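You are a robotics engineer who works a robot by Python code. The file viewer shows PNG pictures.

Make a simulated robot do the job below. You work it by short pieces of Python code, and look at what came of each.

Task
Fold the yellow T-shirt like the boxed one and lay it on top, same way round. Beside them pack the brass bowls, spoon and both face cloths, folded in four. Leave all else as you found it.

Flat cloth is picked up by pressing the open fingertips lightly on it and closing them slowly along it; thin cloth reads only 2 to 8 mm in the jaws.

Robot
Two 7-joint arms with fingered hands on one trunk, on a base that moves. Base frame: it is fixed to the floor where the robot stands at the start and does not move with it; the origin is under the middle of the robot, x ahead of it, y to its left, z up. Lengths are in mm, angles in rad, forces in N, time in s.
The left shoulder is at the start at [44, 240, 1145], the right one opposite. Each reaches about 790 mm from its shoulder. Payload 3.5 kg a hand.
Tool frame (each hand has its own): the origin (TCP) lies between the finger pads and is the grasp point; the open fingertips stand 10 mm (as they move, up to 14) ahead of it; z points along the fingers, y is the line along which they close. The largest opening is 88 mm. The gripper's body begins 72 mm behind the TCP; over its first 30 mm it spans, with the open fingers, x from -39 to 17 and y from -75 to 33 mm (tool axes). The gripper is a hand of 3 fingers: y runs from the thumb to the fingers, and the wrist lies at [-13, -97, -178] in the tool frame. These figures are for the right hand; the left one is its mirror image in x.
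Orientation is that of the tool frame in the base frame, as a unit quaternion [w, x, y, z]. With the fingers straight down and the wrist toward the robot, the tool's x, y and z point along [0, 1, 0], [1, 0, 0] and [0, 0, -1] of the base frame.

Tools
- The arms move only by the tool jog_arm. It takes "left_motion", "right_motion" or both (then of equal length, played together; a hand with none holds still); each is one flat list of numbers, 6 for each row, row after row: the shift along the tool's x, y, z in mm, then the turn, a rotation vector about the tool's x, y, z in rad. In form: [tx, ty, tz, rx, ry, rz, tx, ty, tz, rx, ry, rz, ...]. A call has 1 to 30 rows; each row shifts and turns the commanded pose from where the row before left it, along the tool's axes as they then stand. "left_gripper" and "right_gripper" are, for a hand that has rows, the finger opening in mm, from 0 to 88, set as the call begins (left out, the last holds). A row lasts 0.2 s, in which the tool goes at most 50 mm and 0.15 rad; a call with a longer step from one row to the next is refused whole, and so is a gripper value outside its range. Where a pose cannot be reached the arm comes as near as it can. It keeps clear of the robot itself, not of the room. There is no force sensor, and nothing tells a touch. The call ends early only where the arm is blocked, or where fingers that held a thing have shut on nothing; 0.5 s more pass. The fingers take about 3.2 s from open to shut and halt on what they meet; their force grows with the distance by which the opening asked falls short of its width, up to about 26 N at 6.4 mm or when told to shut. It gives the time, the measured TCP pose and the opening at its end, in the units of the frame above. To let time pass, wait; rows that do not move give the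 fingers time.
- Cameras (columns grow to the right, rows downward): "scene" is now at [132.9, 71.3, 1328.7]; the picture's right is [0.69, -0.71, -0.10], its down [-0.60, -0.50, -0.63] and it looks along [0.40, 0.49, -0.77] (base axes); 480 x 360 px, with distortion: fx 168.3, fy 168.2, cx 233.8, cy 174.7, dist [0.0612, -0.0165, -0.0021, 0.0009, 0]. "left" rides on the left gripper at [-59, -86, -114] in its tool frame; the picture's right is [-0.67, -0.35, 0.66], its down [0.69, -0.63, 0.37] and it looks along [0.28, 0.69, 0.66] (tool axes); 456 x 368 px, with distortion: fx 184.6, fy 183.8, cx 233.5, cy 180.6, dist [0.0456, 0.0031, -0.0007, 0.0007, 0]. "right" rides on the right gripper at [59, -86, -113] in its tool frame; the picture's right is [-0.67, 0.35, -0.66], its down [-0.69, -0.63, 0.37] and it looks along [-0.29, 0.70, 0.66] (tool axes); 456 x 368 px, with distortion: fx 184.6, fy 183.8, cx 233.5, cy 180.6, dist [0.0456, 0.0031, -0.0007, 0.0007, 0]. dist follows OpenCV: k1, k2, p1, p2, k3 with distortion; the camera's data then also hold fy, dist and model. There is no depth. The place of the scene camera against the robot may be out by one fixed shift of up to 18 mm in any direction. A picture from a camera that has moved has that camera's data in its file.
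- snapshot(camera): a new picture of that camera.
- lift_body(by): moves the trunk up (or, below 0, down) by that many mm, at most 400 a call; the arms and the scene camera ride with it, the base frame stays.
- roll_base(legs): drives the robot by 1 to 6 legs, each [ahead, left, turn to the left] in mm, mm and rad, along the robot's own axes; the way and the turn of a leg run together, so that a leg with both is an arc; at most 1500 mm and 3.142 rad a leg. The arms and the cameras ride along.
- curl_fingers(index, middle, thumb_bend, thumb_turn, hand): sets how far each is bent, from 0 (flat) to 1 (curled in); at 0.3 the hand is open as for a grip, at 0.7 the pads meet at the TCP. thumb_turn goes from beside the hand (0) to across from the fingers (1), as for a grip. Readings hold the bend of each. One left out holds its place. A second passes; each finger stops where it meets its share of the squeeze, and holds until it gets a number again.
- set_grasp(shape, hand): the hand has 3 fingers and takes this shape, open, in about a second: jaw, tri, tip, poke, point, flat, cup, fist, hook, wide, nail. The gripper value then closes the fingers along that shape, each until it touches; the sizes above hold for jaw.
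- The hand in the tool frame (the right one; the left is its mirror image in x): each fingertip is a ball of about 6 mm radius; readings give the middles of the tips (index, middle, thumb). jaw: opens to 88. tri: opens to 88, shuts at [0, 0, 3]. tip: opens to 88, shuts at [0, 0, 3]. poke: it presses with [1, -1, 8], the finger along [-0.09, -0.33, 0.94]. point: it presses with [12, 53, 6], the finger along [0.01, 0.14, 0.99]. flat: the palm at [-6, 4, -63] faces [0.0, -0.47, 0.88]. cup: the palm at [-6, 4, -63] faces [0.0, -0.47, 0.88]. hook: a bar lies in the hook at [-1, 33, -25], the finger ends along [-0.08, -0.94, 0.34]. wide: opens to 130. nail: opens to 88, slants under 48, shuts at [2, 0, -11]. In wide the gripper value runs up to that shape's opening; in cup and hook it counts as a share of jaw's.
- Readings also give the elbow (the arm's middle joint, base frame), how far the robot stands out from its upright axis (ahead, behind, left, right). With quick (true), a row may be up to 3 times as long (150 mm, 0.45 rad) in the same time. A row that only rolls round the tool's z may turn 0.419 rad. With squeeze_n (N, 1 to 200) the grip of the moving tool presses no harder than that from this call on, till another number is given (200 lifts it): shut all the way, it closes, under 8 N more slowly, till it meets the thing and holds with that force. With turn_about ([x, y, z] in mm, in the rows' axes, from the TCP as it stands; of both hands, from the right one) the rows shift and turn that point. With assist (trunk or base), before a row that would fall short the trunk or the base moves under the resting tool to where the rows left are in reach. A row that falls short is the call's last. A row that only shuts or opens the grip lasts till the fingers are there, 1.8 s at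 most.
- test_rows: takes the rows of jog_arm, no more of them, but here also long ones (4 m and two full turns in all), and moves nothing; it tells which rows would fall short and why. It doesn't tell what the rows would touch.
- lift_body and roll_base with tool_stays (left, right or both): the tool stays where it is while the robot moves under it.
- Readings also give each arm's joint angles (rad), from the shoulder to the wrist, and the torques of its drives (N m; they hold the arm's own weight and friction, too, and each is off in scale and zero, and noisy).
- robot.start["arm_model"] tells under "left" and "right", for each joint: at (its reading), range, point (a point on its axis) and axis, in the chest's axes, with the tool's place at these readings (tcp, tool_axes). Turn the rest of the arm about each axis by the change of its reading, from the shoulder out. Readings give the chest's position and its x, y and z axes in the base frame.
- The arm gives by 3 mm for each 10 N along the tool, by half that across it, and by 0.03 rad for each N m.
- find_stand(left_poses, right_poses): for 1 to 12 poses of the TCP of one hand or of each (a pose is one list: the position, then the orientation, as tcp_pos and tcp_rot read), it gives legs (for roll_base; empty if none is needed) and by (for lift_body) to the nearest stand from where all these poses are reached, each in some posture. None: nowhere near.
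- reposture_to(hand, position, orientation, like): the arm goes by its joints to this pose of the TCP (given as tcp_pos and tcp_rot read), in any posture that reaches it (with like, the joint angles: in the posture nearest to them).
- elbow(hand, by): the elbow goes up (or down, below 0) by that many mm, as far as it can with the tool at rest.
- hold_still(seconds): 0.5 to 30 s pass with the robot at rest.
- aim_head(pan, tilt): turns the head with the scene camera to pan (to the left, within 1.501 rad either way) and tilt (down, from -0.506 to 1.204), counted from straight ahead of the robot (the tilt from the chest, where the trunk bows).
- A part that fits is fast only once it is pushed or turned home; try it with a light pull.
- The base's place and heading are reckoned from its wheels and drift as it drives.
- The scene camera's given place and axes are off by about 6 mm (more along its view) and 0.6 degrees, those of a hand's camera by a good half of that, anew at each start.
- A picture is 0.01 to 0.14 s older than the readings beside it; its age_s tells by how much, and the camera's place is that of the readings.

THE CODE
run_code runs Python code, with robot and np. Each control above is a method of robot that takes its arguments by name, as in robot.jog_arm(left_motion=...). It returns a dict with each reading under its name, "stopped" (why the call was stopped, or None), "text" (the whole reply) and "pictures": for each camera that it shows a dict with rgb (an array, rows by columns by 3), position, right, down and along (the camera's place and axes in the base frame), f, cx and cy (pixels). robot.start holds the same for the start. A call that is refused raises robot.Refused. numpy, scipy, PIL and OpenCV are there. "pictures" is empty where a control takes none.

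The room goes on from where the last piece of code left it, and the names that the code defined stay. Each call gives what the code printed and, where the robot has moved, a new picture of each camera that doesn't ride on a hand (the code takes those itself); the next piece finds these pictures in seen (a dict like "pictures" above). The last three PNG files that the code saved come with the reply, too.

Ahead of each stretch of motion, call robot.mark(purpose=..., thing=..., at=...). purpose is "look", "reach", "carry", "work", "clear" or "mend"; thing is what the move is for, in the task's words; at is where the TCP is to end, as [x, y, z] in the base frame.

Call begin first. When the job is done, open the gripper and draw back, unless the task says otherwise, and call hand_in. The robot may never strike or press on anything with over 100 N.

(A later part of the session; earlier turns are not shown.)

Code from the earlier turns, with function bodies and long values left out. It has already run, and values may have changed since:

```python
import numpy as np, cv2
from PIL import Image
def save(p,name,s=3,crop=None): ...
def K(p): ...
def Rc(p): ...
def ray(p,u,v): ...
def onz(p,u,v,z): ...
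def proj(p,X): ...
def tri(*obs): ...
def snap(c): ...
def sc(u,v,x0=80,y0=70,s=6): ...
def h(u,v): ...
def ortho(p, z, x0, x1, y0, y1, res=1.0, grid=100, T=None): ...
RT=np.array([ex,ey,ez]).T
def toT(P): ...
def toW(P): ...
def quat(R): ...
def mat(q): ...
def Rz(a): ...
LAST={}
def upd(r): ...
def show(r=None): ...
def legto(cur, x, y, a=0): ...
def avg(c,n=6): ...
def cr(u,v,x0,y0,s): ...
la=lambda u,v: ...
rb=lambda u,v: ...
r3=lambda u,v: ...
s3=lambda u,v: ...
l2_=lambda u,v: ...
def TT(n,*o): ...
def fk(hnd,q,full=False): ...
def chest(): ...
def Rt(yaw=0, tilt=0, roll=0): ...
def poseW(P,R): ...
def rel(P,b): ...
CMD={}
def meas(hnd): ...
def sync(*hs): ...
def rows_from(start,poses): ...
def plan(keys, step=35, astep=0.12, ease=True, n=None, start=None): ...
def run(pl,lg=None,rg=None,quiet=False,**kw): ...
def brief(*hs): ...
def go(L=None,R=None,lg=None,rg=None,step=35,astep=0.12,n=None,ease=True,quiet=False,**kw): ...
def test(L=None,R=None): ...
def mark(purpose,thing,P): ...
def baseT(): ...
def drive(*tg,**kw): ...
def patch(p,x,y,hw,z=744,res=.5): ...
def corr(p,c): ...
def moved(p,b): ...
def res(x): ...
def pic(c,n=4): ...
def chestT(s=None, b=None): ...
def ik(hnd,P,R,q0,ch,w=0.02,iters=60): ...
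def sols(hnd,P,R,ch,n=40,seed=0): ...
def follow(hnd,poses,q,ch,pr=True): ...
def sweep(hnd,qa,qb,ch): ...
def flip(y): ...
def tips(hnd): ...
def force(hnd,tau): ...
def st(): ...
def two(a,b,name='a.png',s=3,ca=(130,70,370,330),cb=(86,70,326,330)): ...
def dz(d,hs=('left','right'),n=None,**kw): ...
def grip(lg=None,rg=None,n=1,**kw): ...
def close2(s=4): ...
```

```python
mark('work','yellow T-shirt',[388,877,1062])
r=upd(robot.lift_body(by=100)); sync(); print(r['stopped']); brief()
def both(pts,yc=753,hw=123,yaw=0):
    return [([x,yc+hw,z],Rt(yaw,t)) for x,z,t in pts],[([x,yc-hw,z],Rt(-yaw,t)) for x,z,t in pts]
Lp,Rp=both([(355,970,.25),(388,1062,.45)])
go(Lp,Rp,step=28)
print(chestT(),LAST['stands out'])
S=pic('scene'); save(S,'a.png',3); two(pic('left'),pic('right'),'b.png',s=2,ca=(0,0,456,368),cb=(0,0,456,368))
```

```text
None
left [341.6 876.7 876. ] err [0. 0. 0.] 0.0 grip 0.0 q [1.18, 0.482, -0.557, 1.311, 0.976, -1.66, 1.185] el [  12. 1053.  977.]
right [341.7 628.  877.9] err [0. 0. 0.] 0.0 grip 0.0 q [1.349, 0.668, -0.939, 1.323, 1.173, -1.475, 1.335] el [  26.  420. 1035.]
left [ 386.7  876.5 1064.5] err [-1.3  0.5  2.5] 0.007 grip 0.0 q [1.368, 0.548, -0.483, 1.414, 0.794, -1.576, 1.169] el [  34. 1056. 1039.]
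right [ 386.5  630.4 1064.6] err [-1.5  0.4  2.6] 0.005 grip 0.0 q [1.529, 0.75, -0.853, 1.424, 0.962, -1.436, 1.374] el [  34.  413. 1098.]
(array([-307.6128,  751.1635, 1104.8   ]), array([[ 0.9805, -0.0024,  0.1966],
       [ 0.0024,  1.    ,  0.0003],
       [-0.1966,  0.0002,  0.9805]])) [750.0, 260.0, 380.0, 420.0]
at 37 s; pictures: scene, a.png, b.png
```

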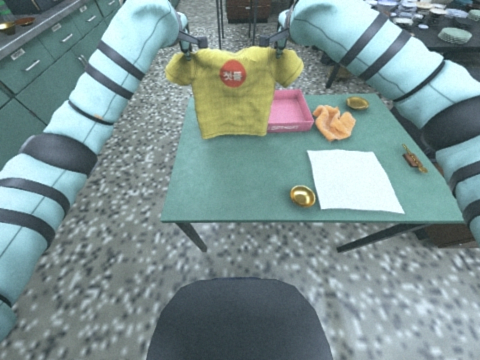

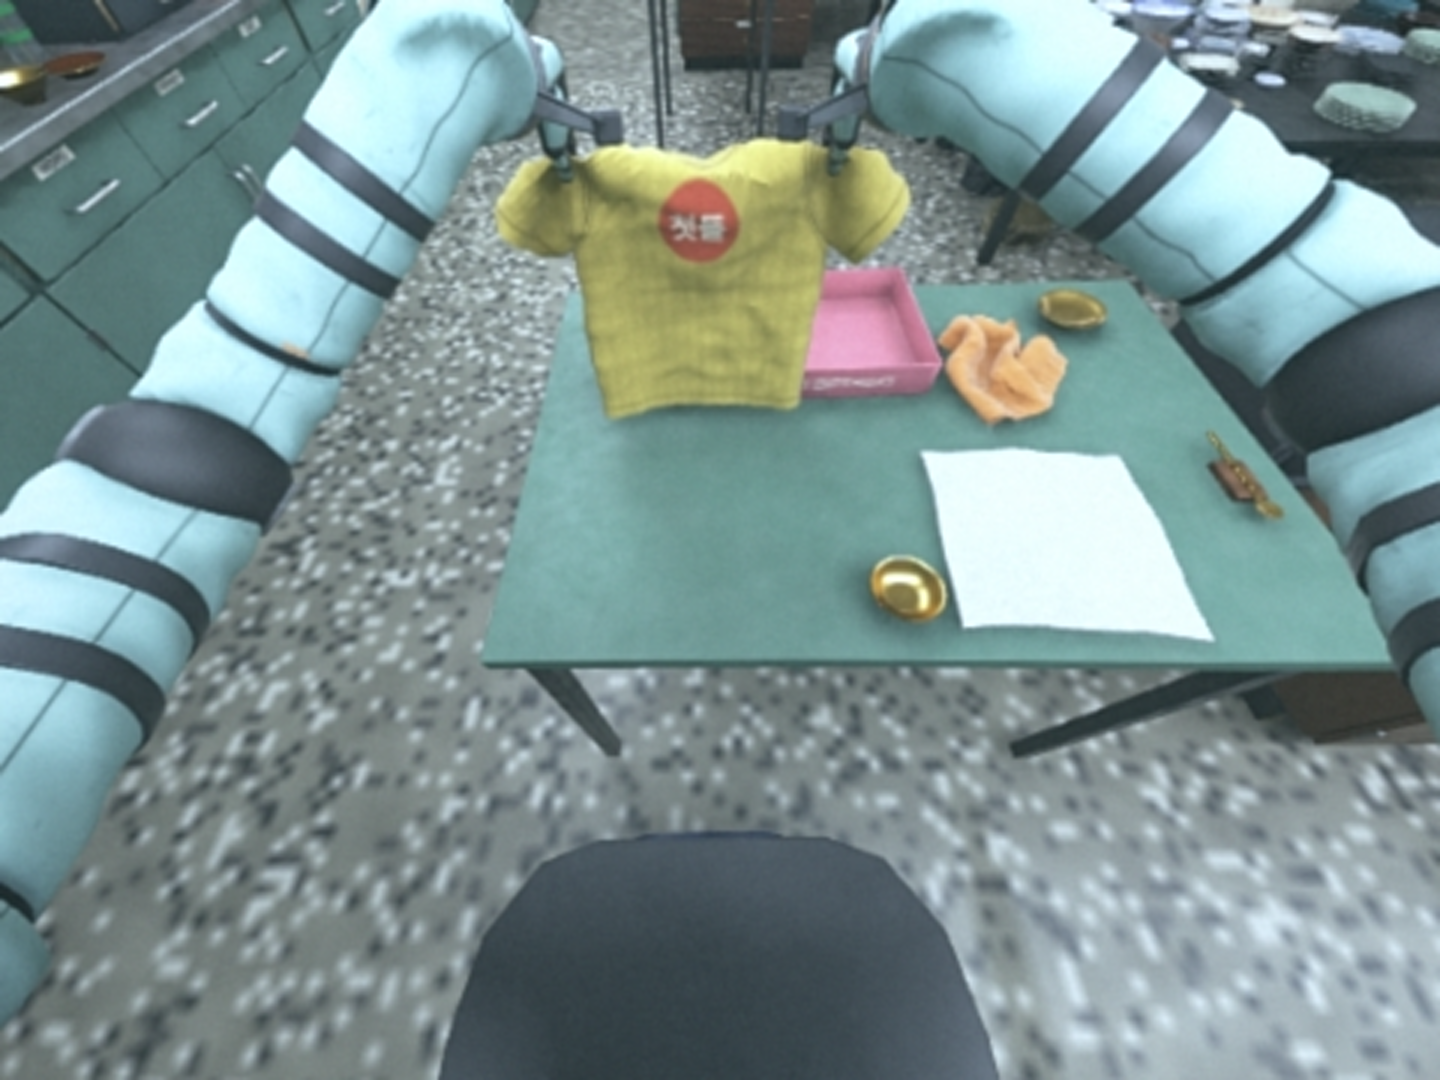

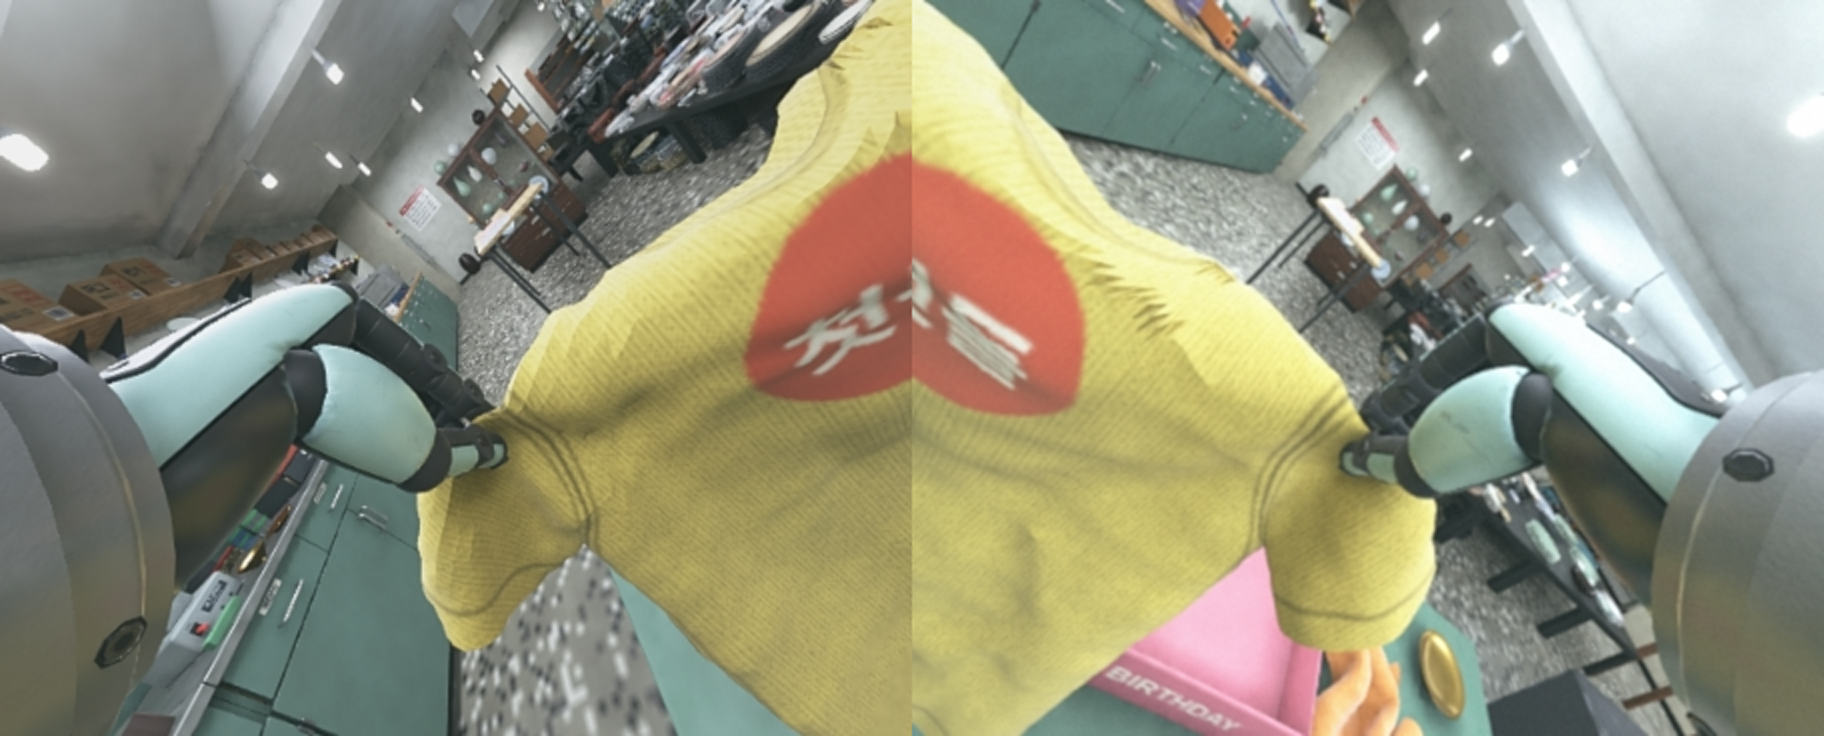

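```python
def onx(p,u,v,x):
    o,d=ray(p,u,v); o=toT(o); d=d@RT; return o+d*(x-o[0])/d[0]
for x in (360,375,390,405): print(x,onx(S,*cr(610,416,0,0,3),x).round(),onx(S,*cr(700,405,0,0,3),x).round(),onx(S,*cr(800,407,0,0,3),x).round())
pts=[(378,1035,.45),(335,985,.45),(250,900,.45),(160,815,.45),(100,772,.45)]
Lp,Rp=both(pts,hw=124); test(Lp,Rp)
for hnd,pp in(('left',Lp),('right',Rp)): follow(hnd,[CMD[hnd]]+pp,LAST[hnd+'_joint angles'],chestT())
```

```text
360 [360. 879. 767.] [360. 753. 786.] [360. 615. 780.]
375 [375. 883. 752.] [375. 753. 772.] [375. 611. 766.]
390 [390. 887. 737.] [390. 753. 758.] [390. 607. 751.]
405 [405. 890. 722.] [405. 753. 743.] [405. 604. 737.]
every row is in reach
left fingertips at the last pose, as now bent (base frame): [[40.0, 1199.0, 771.0], [33.0, 1214.0, 770.0], [28.0, 1202.0, 765.0]]
right fingertips at the last pose, as now bent (base frame): [[114.0, 974.0, 771.0], [119.0, 961.0, 769.0], [106.0, 966.0, 766.0]]
  left [ 388.  876. 1062.] [ 1.37  0.55 -0.49  1.39  0.79 -1.55  1.15] 0.1 0.0 [  36. 1054. 1038.]
  left [ 378  877 1035] [ 1.29  0.56 -0.5   1.46  0.76 -1.55  1.19] 0.0 0.0 [  28. 1063. 1018.]
  left [335 877 985] [ 1.12  0.58 -0.52  1.69  0.7  -1.61  1.29] 0.3 0.0 [   2. 1084.  974.]
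  left [250 877 900] [ 0.82  0.6  -0.59  2.    0.53 -1.67  1.44] 0.0 0.0 [ -60. 1112.  908.]
  left [160 877 815] [ 0.53  0.62 -0.75  2.19  0.23 -1.62  1.57] 0.0 0.0 [-138. 1134.  865.]
  left [100 877 772] [ 0.37  0.65 -0.87  2.25  0.01 -1.59  1.65] 0.4 0.001 [-189. 1146.  851.]
  right [ 388.  630. 1062.] [ 1.53  0.73 -0.86  1.4   0.95 -1.42  1.37] 0.1 0.0 [  38.  415. 1095.]
  right [ 378  629 1035] [ 1.47  0.75 -0.87  1.47  0.91 -1.42  1.42] 0.0 0.0 [  33.  406. 1079.]
  right [335 629 985] [ 1.33  0.8  -0.89  1.7   0.83 -1.5   1.58] 0.2 0.001 [  16.  381. 1047.]
  right [250 629 900] [ 1.08  0.84 -0.96  2.01  0.65 -1.65  1.81] 0.0 0.0 [-22. 351. 991.]
  right [160 629 815] [ 0.83  0.82 -1.09  2.19  0.38 -1.76  1.99] 0.0 0.0 [-72. 337. 933.]
  right [100 629 772] [ 0.68  0.8  -1.2   2.26  0.18 -1.82  2.07] 0.0 0.0 [-109.  333.  904.]
at 37 s; pictures: scene
```

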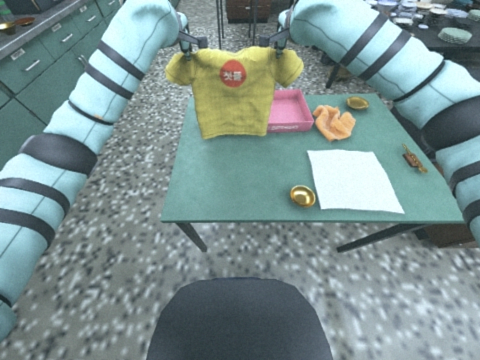

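```python
mark('work','yellow T-shirt',[95,899,772])
pts=[(396,1056,.45),(378,1026,.45),(335,980,.45),(250,895,.45),(160,812,.45),(98,772,.45)]
Lp,Rp=both(pts,yc=775,hw=124)
go(Lp,Rp,step=26)
S=pic('scene'); save(S,'a.png',3); two(pic('left'),pic('right'),'b.png',s=2,ca=(0,0,456,368),cb=(0,0,456,368))
```

```text
left [ 97.6 899.2 773.1] err [-0.4  0.2  1.1] 0.008 grip 0.0 q [0.325, 0.703, -0.826, 2.288, 0.005, -1.539, 1.634] el [-203. 1164.  857.]
right [ 97.7 651.  773.4] err [-0.3 -0.   1.4] 0.005 grip 0.0 q [0.7, 0.737, -1.215, 2.243, 0.202, -1.88, 2.084] el [-105.  353.  895.]
at 42 s; pictures: scene, a.png, b.png
```

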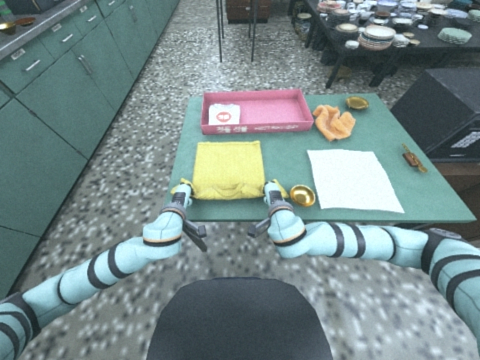

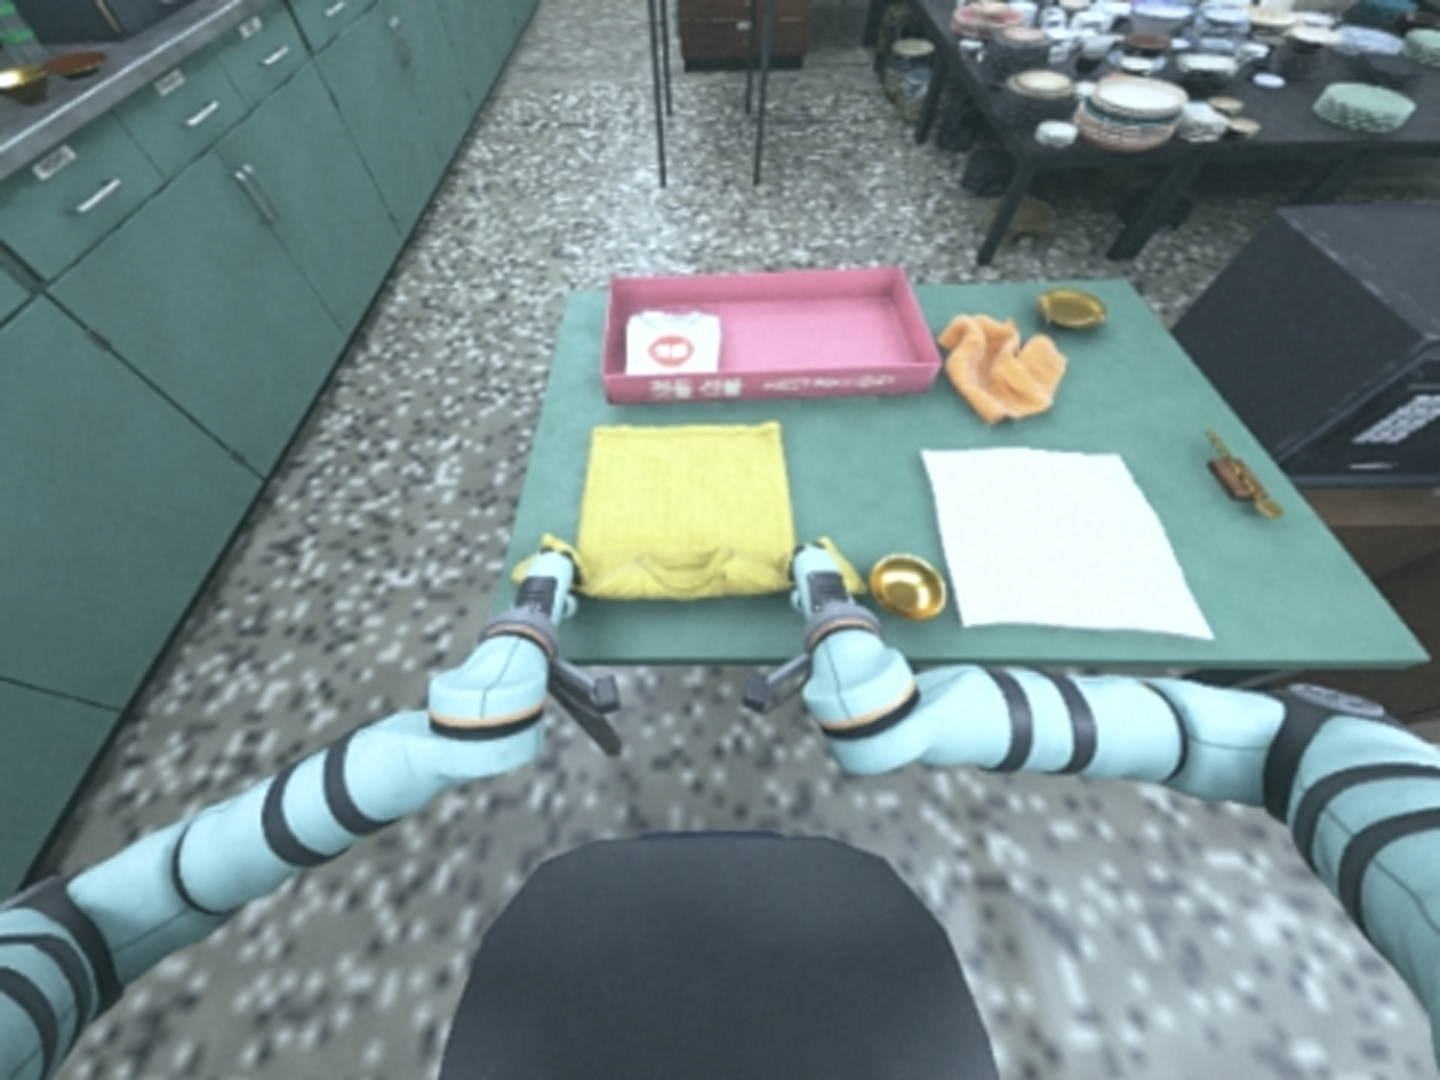

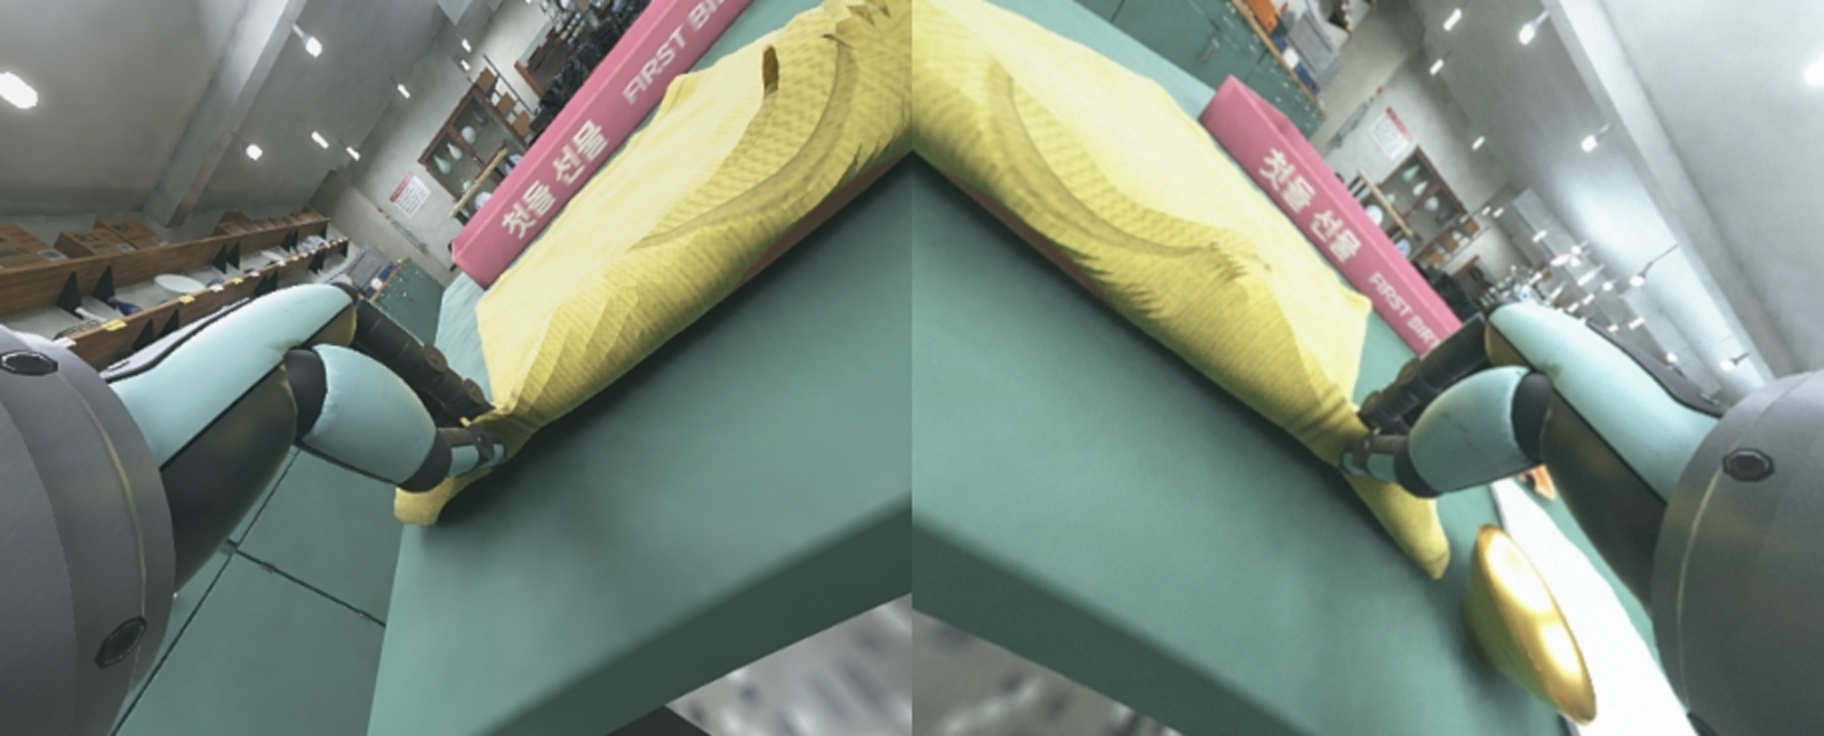

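```python
mark('clear','yellow T-shirt',[60,930,850])
Lp,Rp=both([(93,758,.4)],yc=775,hw=124); go(Lp,Rp,n=2,quiet=True)
Lp,Rp=both([(90,758,.4),(84,759,.4),(78,762,.4)],yc=775,hw=124); go(Lp,Rp,lg=26,rg=26,n=5,ease=False,quiet=True)
go([([60,905,790],Rt(0,.3)),([70,940,850],Rt(-.2,.15))],[([60,648,790],Rt(0,.3)),([70,625,850],Rt(.2,.15))],step=30)
def top(p,x0=0,x1=450,y0=500,y1=1020,res=.5,z=745,name='a.png',grid=50):
    im=ortho(p,z,x0,x1,y0,y1,res,grid=grid,T=toW)
    if name: Image.fromarray(im).save(name)
    return im
S=pic('scene'); top(S); two(pic('left'),pic('right'),'b.png',s=2,ca=(0,0,456,368),cb=(0,0,456,368))
```

```text
left [ 63.5 924.1 829.1] err [ -6.5 -15.9 -20.9] 0.091 grip 27.8 q [0.091, 0.077, -0.183, 2.515, 0.564, -1.874, 0.691] el [-276. 1008.  795.]
right [ 65.3 629.9 841.1] err [-4.7  4.9 -8.9] 0.045 grip 27.2 q [0.745, 0.888, -0.913, 2.517, 0.85, -1.974, 1.876] el [-95. 318. 935.]
at 46 s; pictures: scene, a.png, b.png
```

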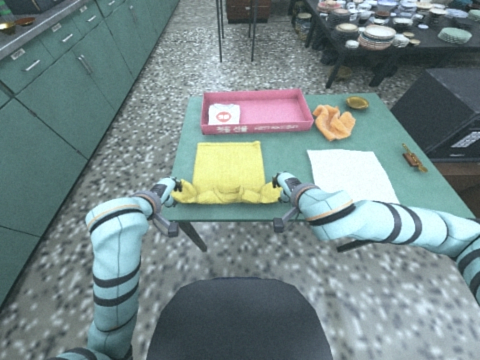

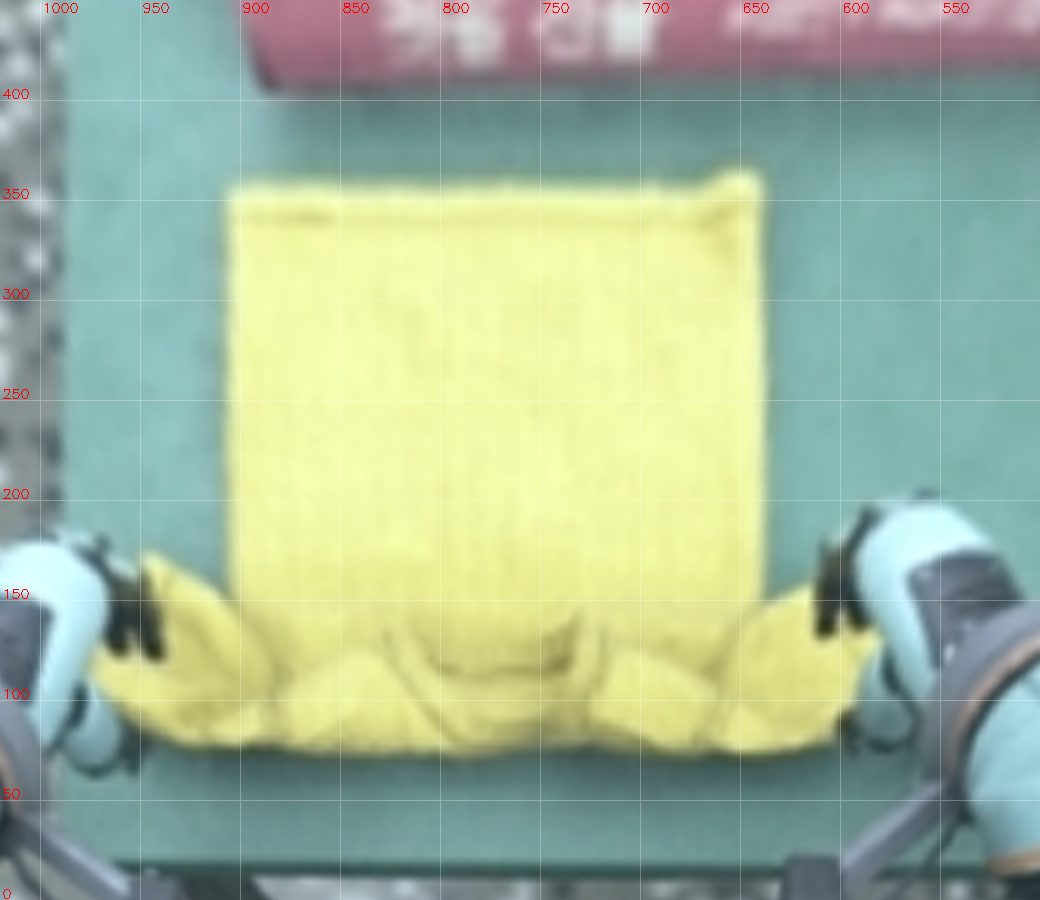

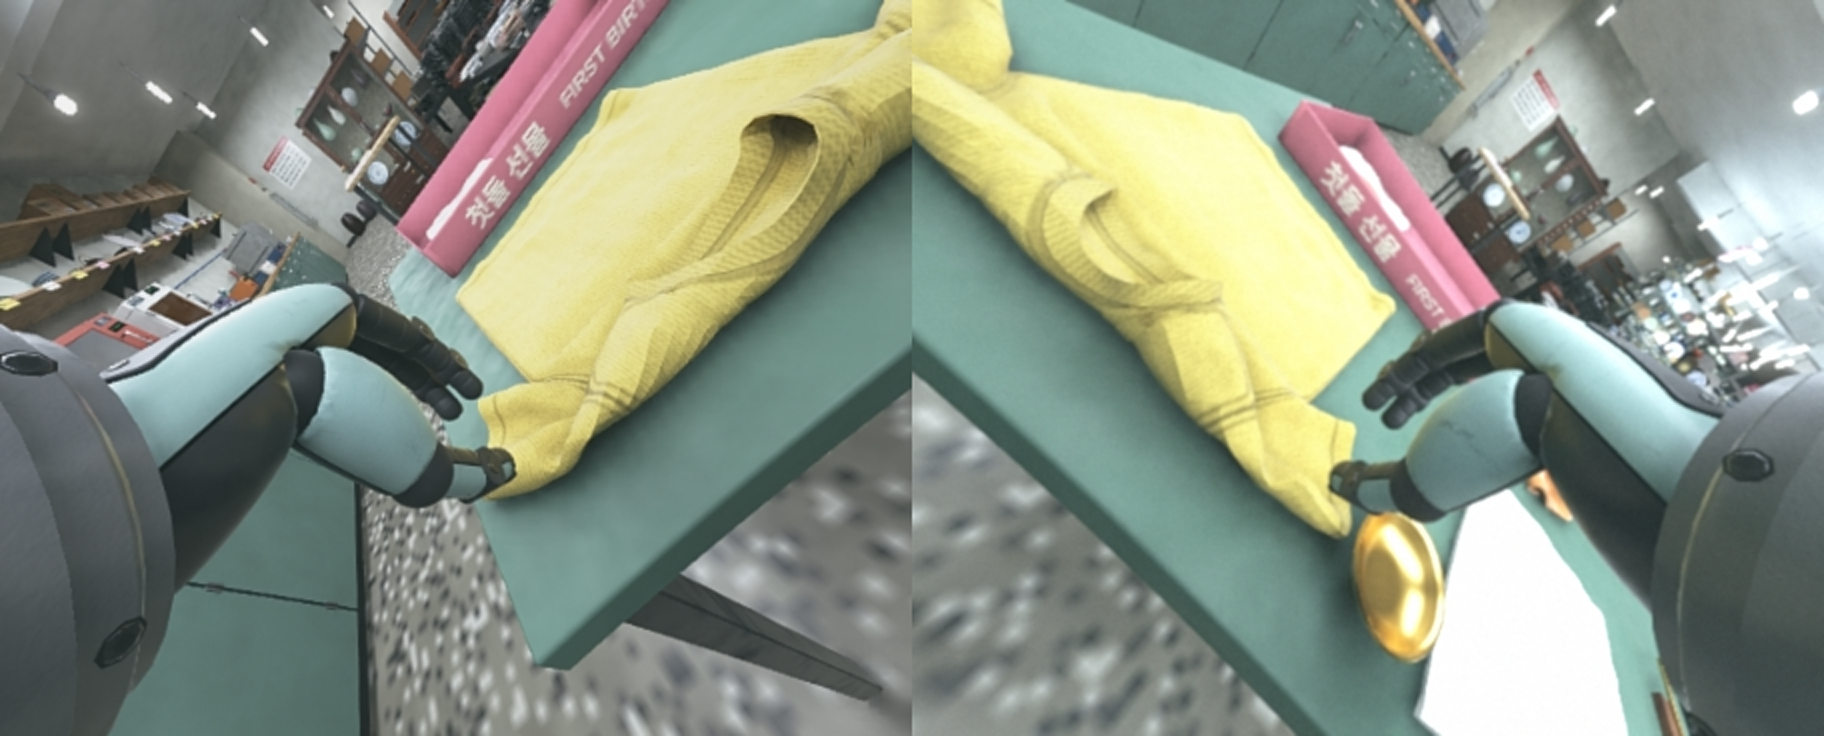

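```python
def run(pl,lg=None,rg=None,quiet=False,**kw):
    N=len(next(iter(pl.values()))); nch=int(np.ceil(N/30)); b=np.linspace(0,N,nch+1).round().astype(int)
    for i0,i1 in zip(b[:-1],b[1:]):
        a=dict(kw)
        for hnd,v in pl.items(): a[hnd+'_motion']=rows_from(CMD[hnd],v[i0:i1])
        if i0==0:
            if lg is not None: a['left_gripper']=lg
            if rg is not None: a['right_gripper']=rg
        r=upd(robot.jog_arm(**a))
        for hnd,v in pl.items(): CMD[hnd]=v[i1-1]
        big=max(np.linalg.norm(meas(hnd)[0]-CMD[hnd][0]) for hnd in pl)
        if r['stopped'] or big>9 or 'short' in r['text']:
            print('TROUBLE',r['stopped'],big,[l for l in r['text'].split('\n') if not l.startswith(('left_','right_','chest','head','trunk','robot','stands','clock'))]); brief(*pl.keys()); sync(*pl.keys()); raise RuntimeError('move fell short')
    if not quiet: brief(*pl.keys())
    return r
def ok(L=None,R=None):
    a={}
    if L is not None: a['left_motion']=rows_from(CMD['left'],L)
    if R is not None: a['right_motion']=rows_from(CMD['right'],R)
    t=robot.test_rows(**a)['text']; good=t.startswith('every row is in reach')
    if not good: print(t)
    return good
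sync()
Lp=[([130,885,835],Rt(-.6,0.05)),([160,853,790],Rt(-1.1,0)),([152,852,757],Rt(-1.1,0)),([30,852,756],Rt(-1.1,0))]
Rp=[([130,660,838],Rt(.6,0.05)),([160,691,790],Rt(1.1,0)),([152,692,757],Rt(1.1,0)),([30,692,756],Rt(1.1,0))]
assert ok(Lp,Rp)
mark('mend','yellow T-shirt',[152,852,757])
go(Lp[:3],Rp[:3],step=35); st()
two(pic('left'),pic('right'),'b.png',s=2,ca=(0,0,456,368),cb=(0,0,456,368))
```

```text
left [152.5 851.9 756.7] err [ 0.5 -0.1 -0.3] 0.003 grip 27.8 q [0.548, 0.258, -0.19, 1.78, 1.309, -1.824, -0.017] el [-132. 1045.  832.]
right [152.  691.  755.9] err [-0.  -1.  -1.1] 0.008 grip 27.2 q [0.99, 0.789, -1.016, 1.775, 1.354, -1.049, 0.279] el [-38. 358. 960.]
left [152.5 851.9 756.7] err [ 0.5 -0.1 -0.3] g 27.8 tipz [753.8 753.5 755. ] tau [9.6, 1.64, 1.93, 5.3, 0.16, 0.29] bend [0.58, 0.59, 0.57, 1.0]
right [152.  691.  755.9] err [-0.  -1.  -1.1] g 27.2 tipz [752.6 752.3 752.8] tau [10.24, 4.58, 4.59, 2.47, -0.07, 0.2] bend [0.58, 0.58, 0.58, 1.0]
at 49 s; pictures: scene, b.png
```

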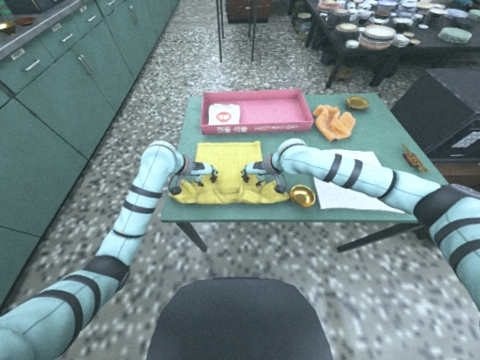

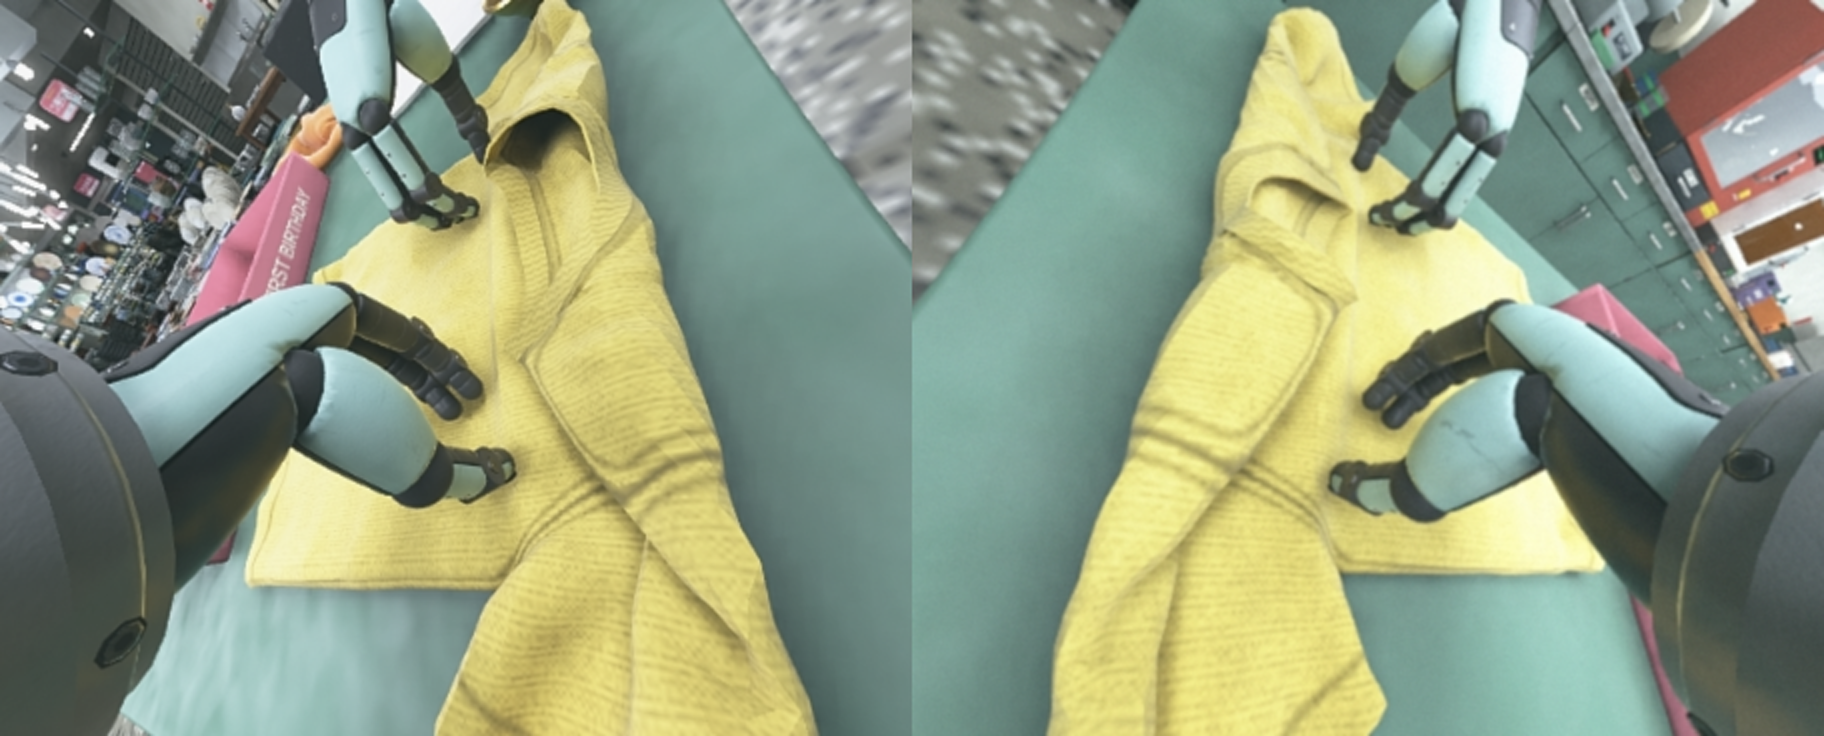

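```python
mark('mend','yellow T-shirt',[40,852,757])
go([([42,852,757],Rt(-1.1,0))],[([42,692,757.5],Rt(1.1,0))],step=16); st()
two(pic('left'),pic('right'),'b.png',s=2,ca=(0,0,456,368),cb=(0,0,456,368)); top(pic('scene'),x0=-50);
```

```text
left [ 42.  851.5 757.5] err [-0.  -0.5  0.5] 0.006 grip 27.8 q [0.255, 0.276, -0.265, 2.187, 1.278, -1.913, 0.131] el [-221. 1062.  807.]
right [ 41.3 691.7 757.7] err [-0.7 -0.3  0.2] 0.009 grip 27.2 q [0.819, 0.873, -1.04, 2.185, 1.093, -1.175, 0.627] el [-80. 327. 942.]
left [ 42.  851.5 757.5] err [-0.  -0.5  0.5] g 27.8 tipz [754.6 754.4 755.8] tau [6.76, 1.69, 1.68, 4.88, 0.25, 0.26] bend [0.58, 0.59, 0.57, 1.0]
right [ 41.3 691.7 757.7] err [-0.7 -0.3  0.2] g 27.2 tipz [754.4 754.1 754.6] tau [8.34, 4.61, 3.69, 2.59, -0.03, 0.25] bend [0.58, 0.58, 0.58, 1.0]
at 55 s; pictures: scene, b.png, a.png
```

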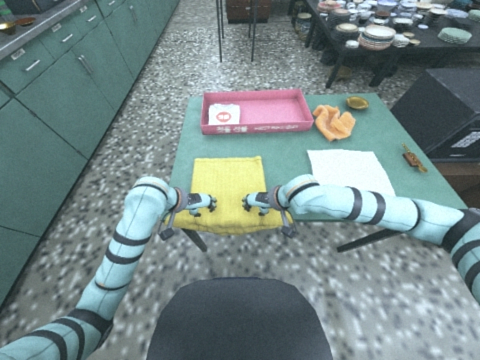

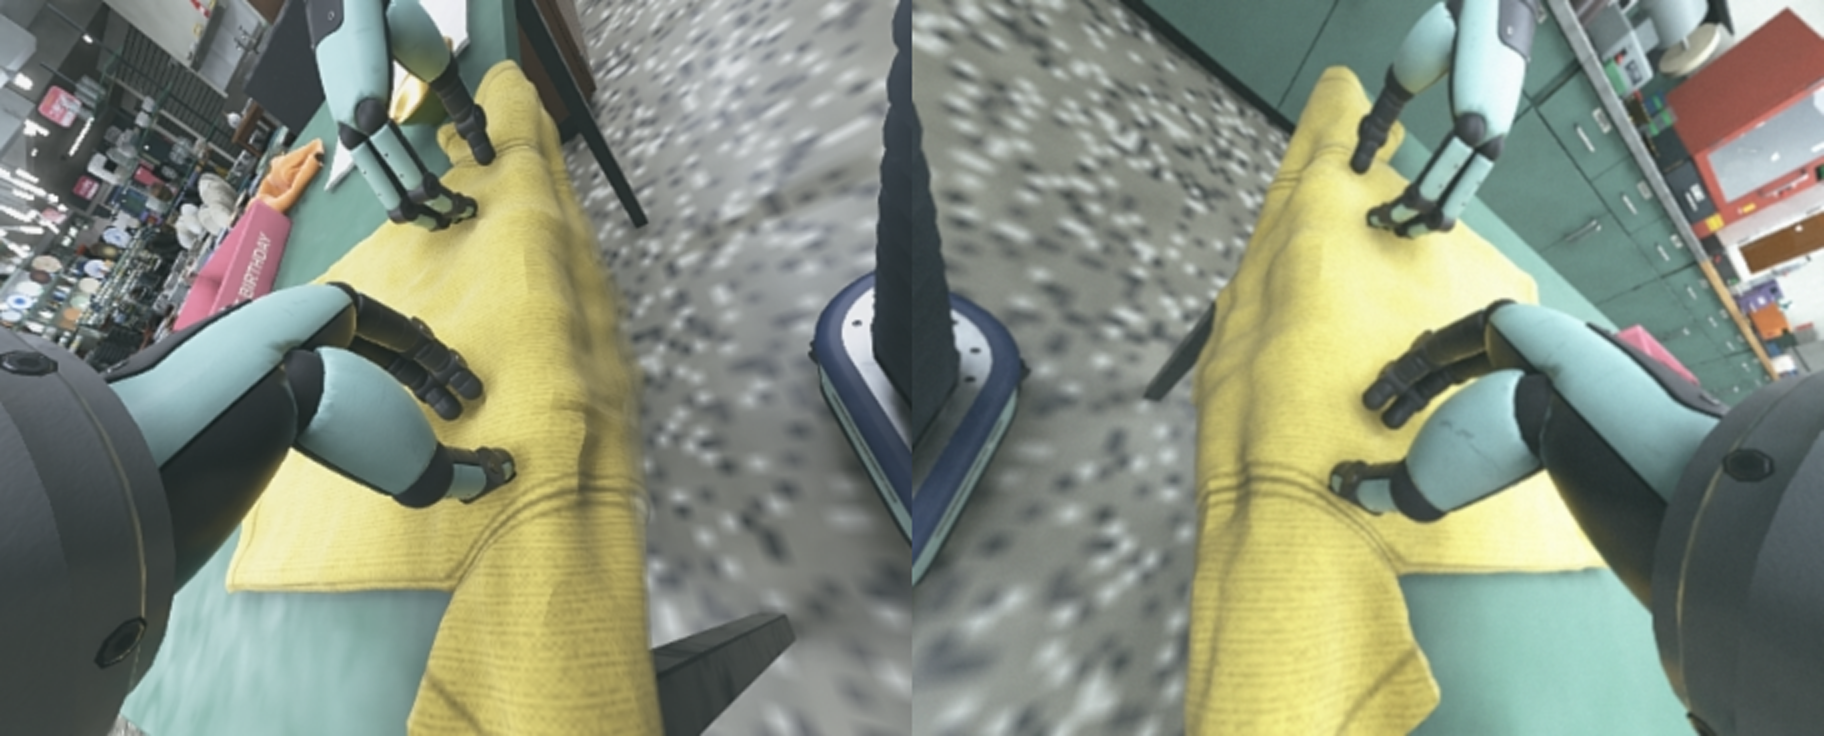

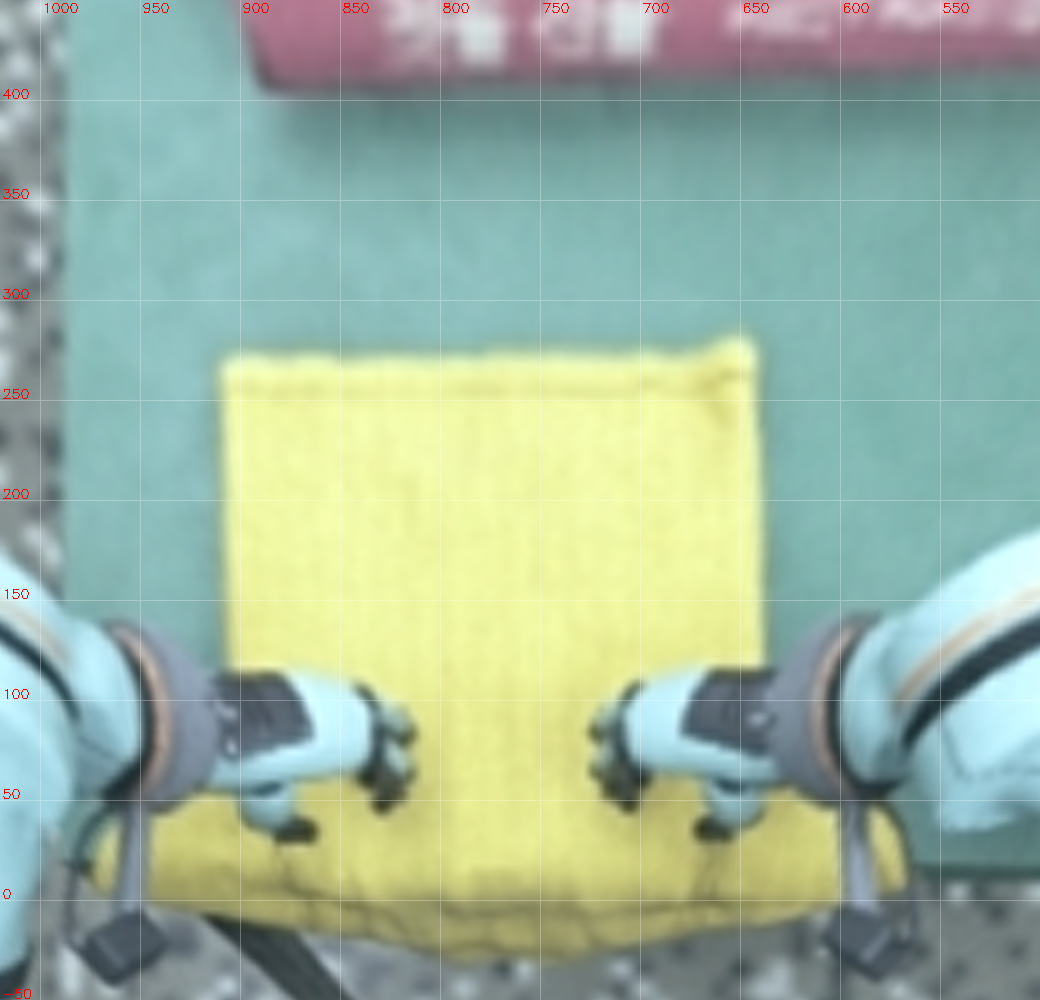

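```python
mark('mend','yellow T-shirt',[245,888,770])
Lp=[([60,856,790],Rt(-1.05,0)),([243,888,872],Rt(-.8,0))]; Rp=[([60,688,790],Rt(1.05,0)),([246,664,872],Rt(.8,0))]
assert ok(Lp,Rp); go(Lp,Rp,step=42)
r=upd(robot.elbow(hand='left',by=110)); brief('left')
r=upd(robot.lift_body(by=-100)); sync(); brief(); print(chestT()[0])
top(pic('scene'),x0=-50);
```

```text
left [243.3 887.9 872.4] err [ 0.3 -0.1  0.4] 0.006 grip 27.8 q [0.871, 0.339, -0.077, 1.649, 1.368, -1.993, 0.36] el [ -45. 1050.  895.]
right [246.1 663.7 871. ] err [ 0.1 -0.3 -1. ] 0.006 grip 27.2 q [1.222, 0.824, -0.897, 1.628, 1.517, -1.257, 0.538] el [  -1.  368. 1023.]
left [243.5 888.1 872.6] err [0.5 0.1 0.6] 0.005 grip 27.8 q [1.103, 0.883, -0.747, 1.667, 1.56, -1.319, 0.436] el [ -26. 1161. 1007.]
left [242.1 888.4 774.8] err [0. 0. 0.] 0.0 grip 27.8 q [1.279, 1.1, -0.803, 1.916, 1.588, -1.281, 0.613] el [   7. 1194.  919.]
right [244.9 663.6 773.4] err [0. 0. 0.] 0.0 grip 27.2 q [1.37, 0.984, -0.885, 1.883, 1.524, -1.318, 0.735] el [ 36. 342. 916.]
[-259.8326  751.5809  988.7   ]
at 60 s; pictures: scene, a.png
```

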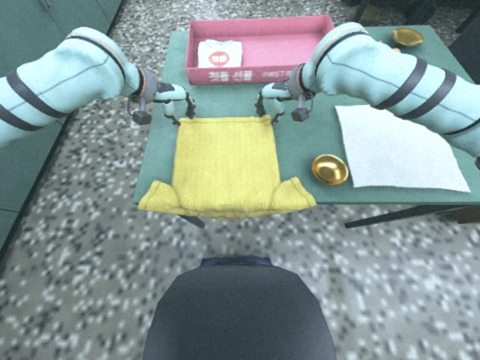

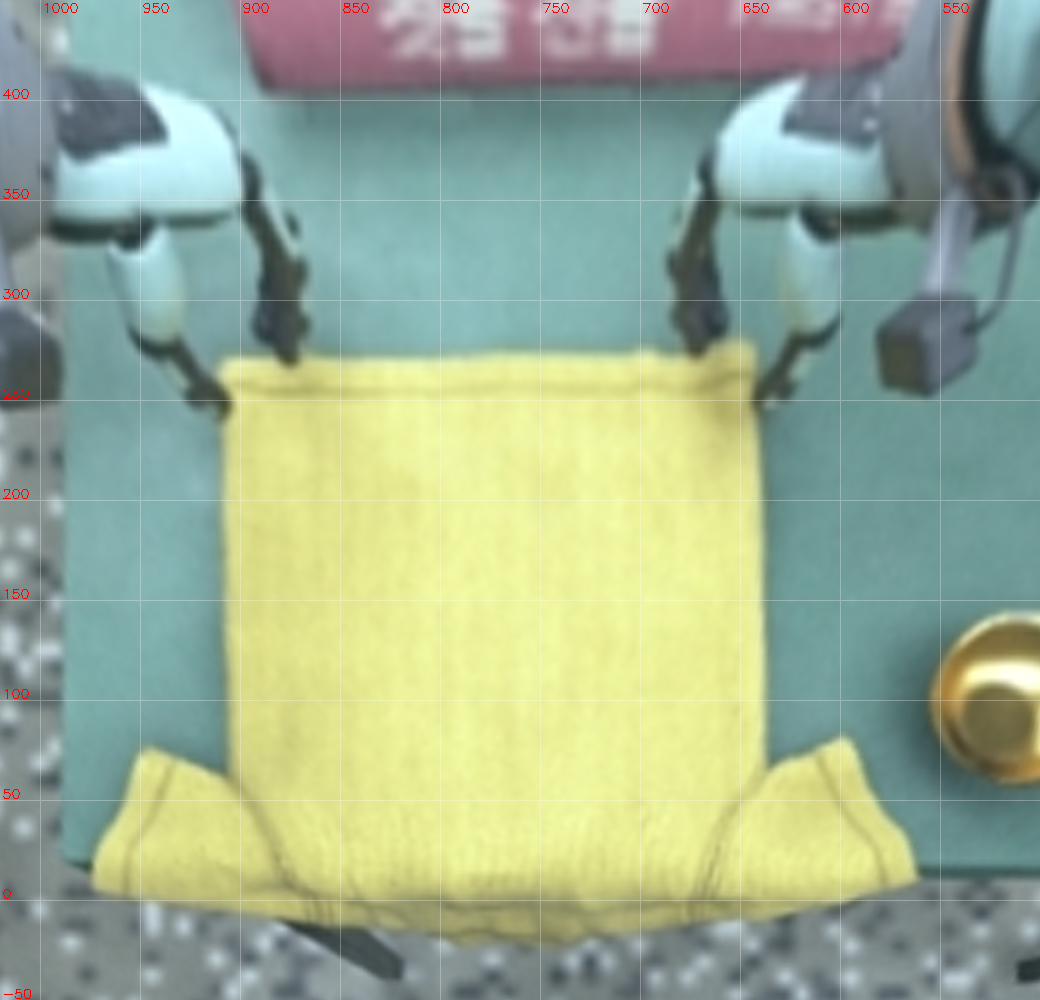

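```python
mark('mend','yellow T-shirt',[348,882,751])
go([([240,883,760],Rt(-.8,0)),([240,882,750.5],Rt(-.8,0))],[([243,668,760],Rt(.8,0)),([243,669,750.5],Rt(.8,0))],step=12,quiet=True); st()
Lp=[([349,881,750.5],Rt(-.8,0))];Rp=[([348,667,750.5],Rt(.8,0))]
assert ok(Lp,Rp); go(Lp,Rp,step=16,quiet=True); st()
top(pic('scene'),x0=-50); two(pic('left'),pic('right'),'b.png',s=2,ca=(0,0,456,368),cb=(0,0,456,368))
```

```text
left [240.8 881.6 751.4] err [ 0.8 -0.4  0.9] g 27.6 tipz [748.6 747.8 749.6] tau [9.47, 4.98, 3.27, 1.36, 0.22, -0.18] bend [0.59, 0.59, 0.57, 1.0]
right [243.3 669.  751.2] err [0.3 0.  0.7] g 27.2 tipz [748.  747.7 748. ] tau [8.85, 4.66, 2.69, 1.02, 0.15, -0.17] bend [0.59, 0.59, 0.58, 1.0]
left [348.8 880.1 751.8] err [-0.2 -0.9  1.3] g 25.6 tipz [749.  749.  748.8] tau [11.71, 5.7, 2.92, 0.63, -0.35, -0.44] bend [0.58, 0.58, 0.59, 1.0]
right [348.  667.6 751.5] err [-0.   0.6  1. ] g 26.4 tipz [748.3 748.  748.3] tau [9.78, 5.49, 2.48, 1.14, -0.41, -0.24] bend [0.58, 0.58, 0.58, 1.0]
at 63 s; pictures: scene, a.png, b.png
```

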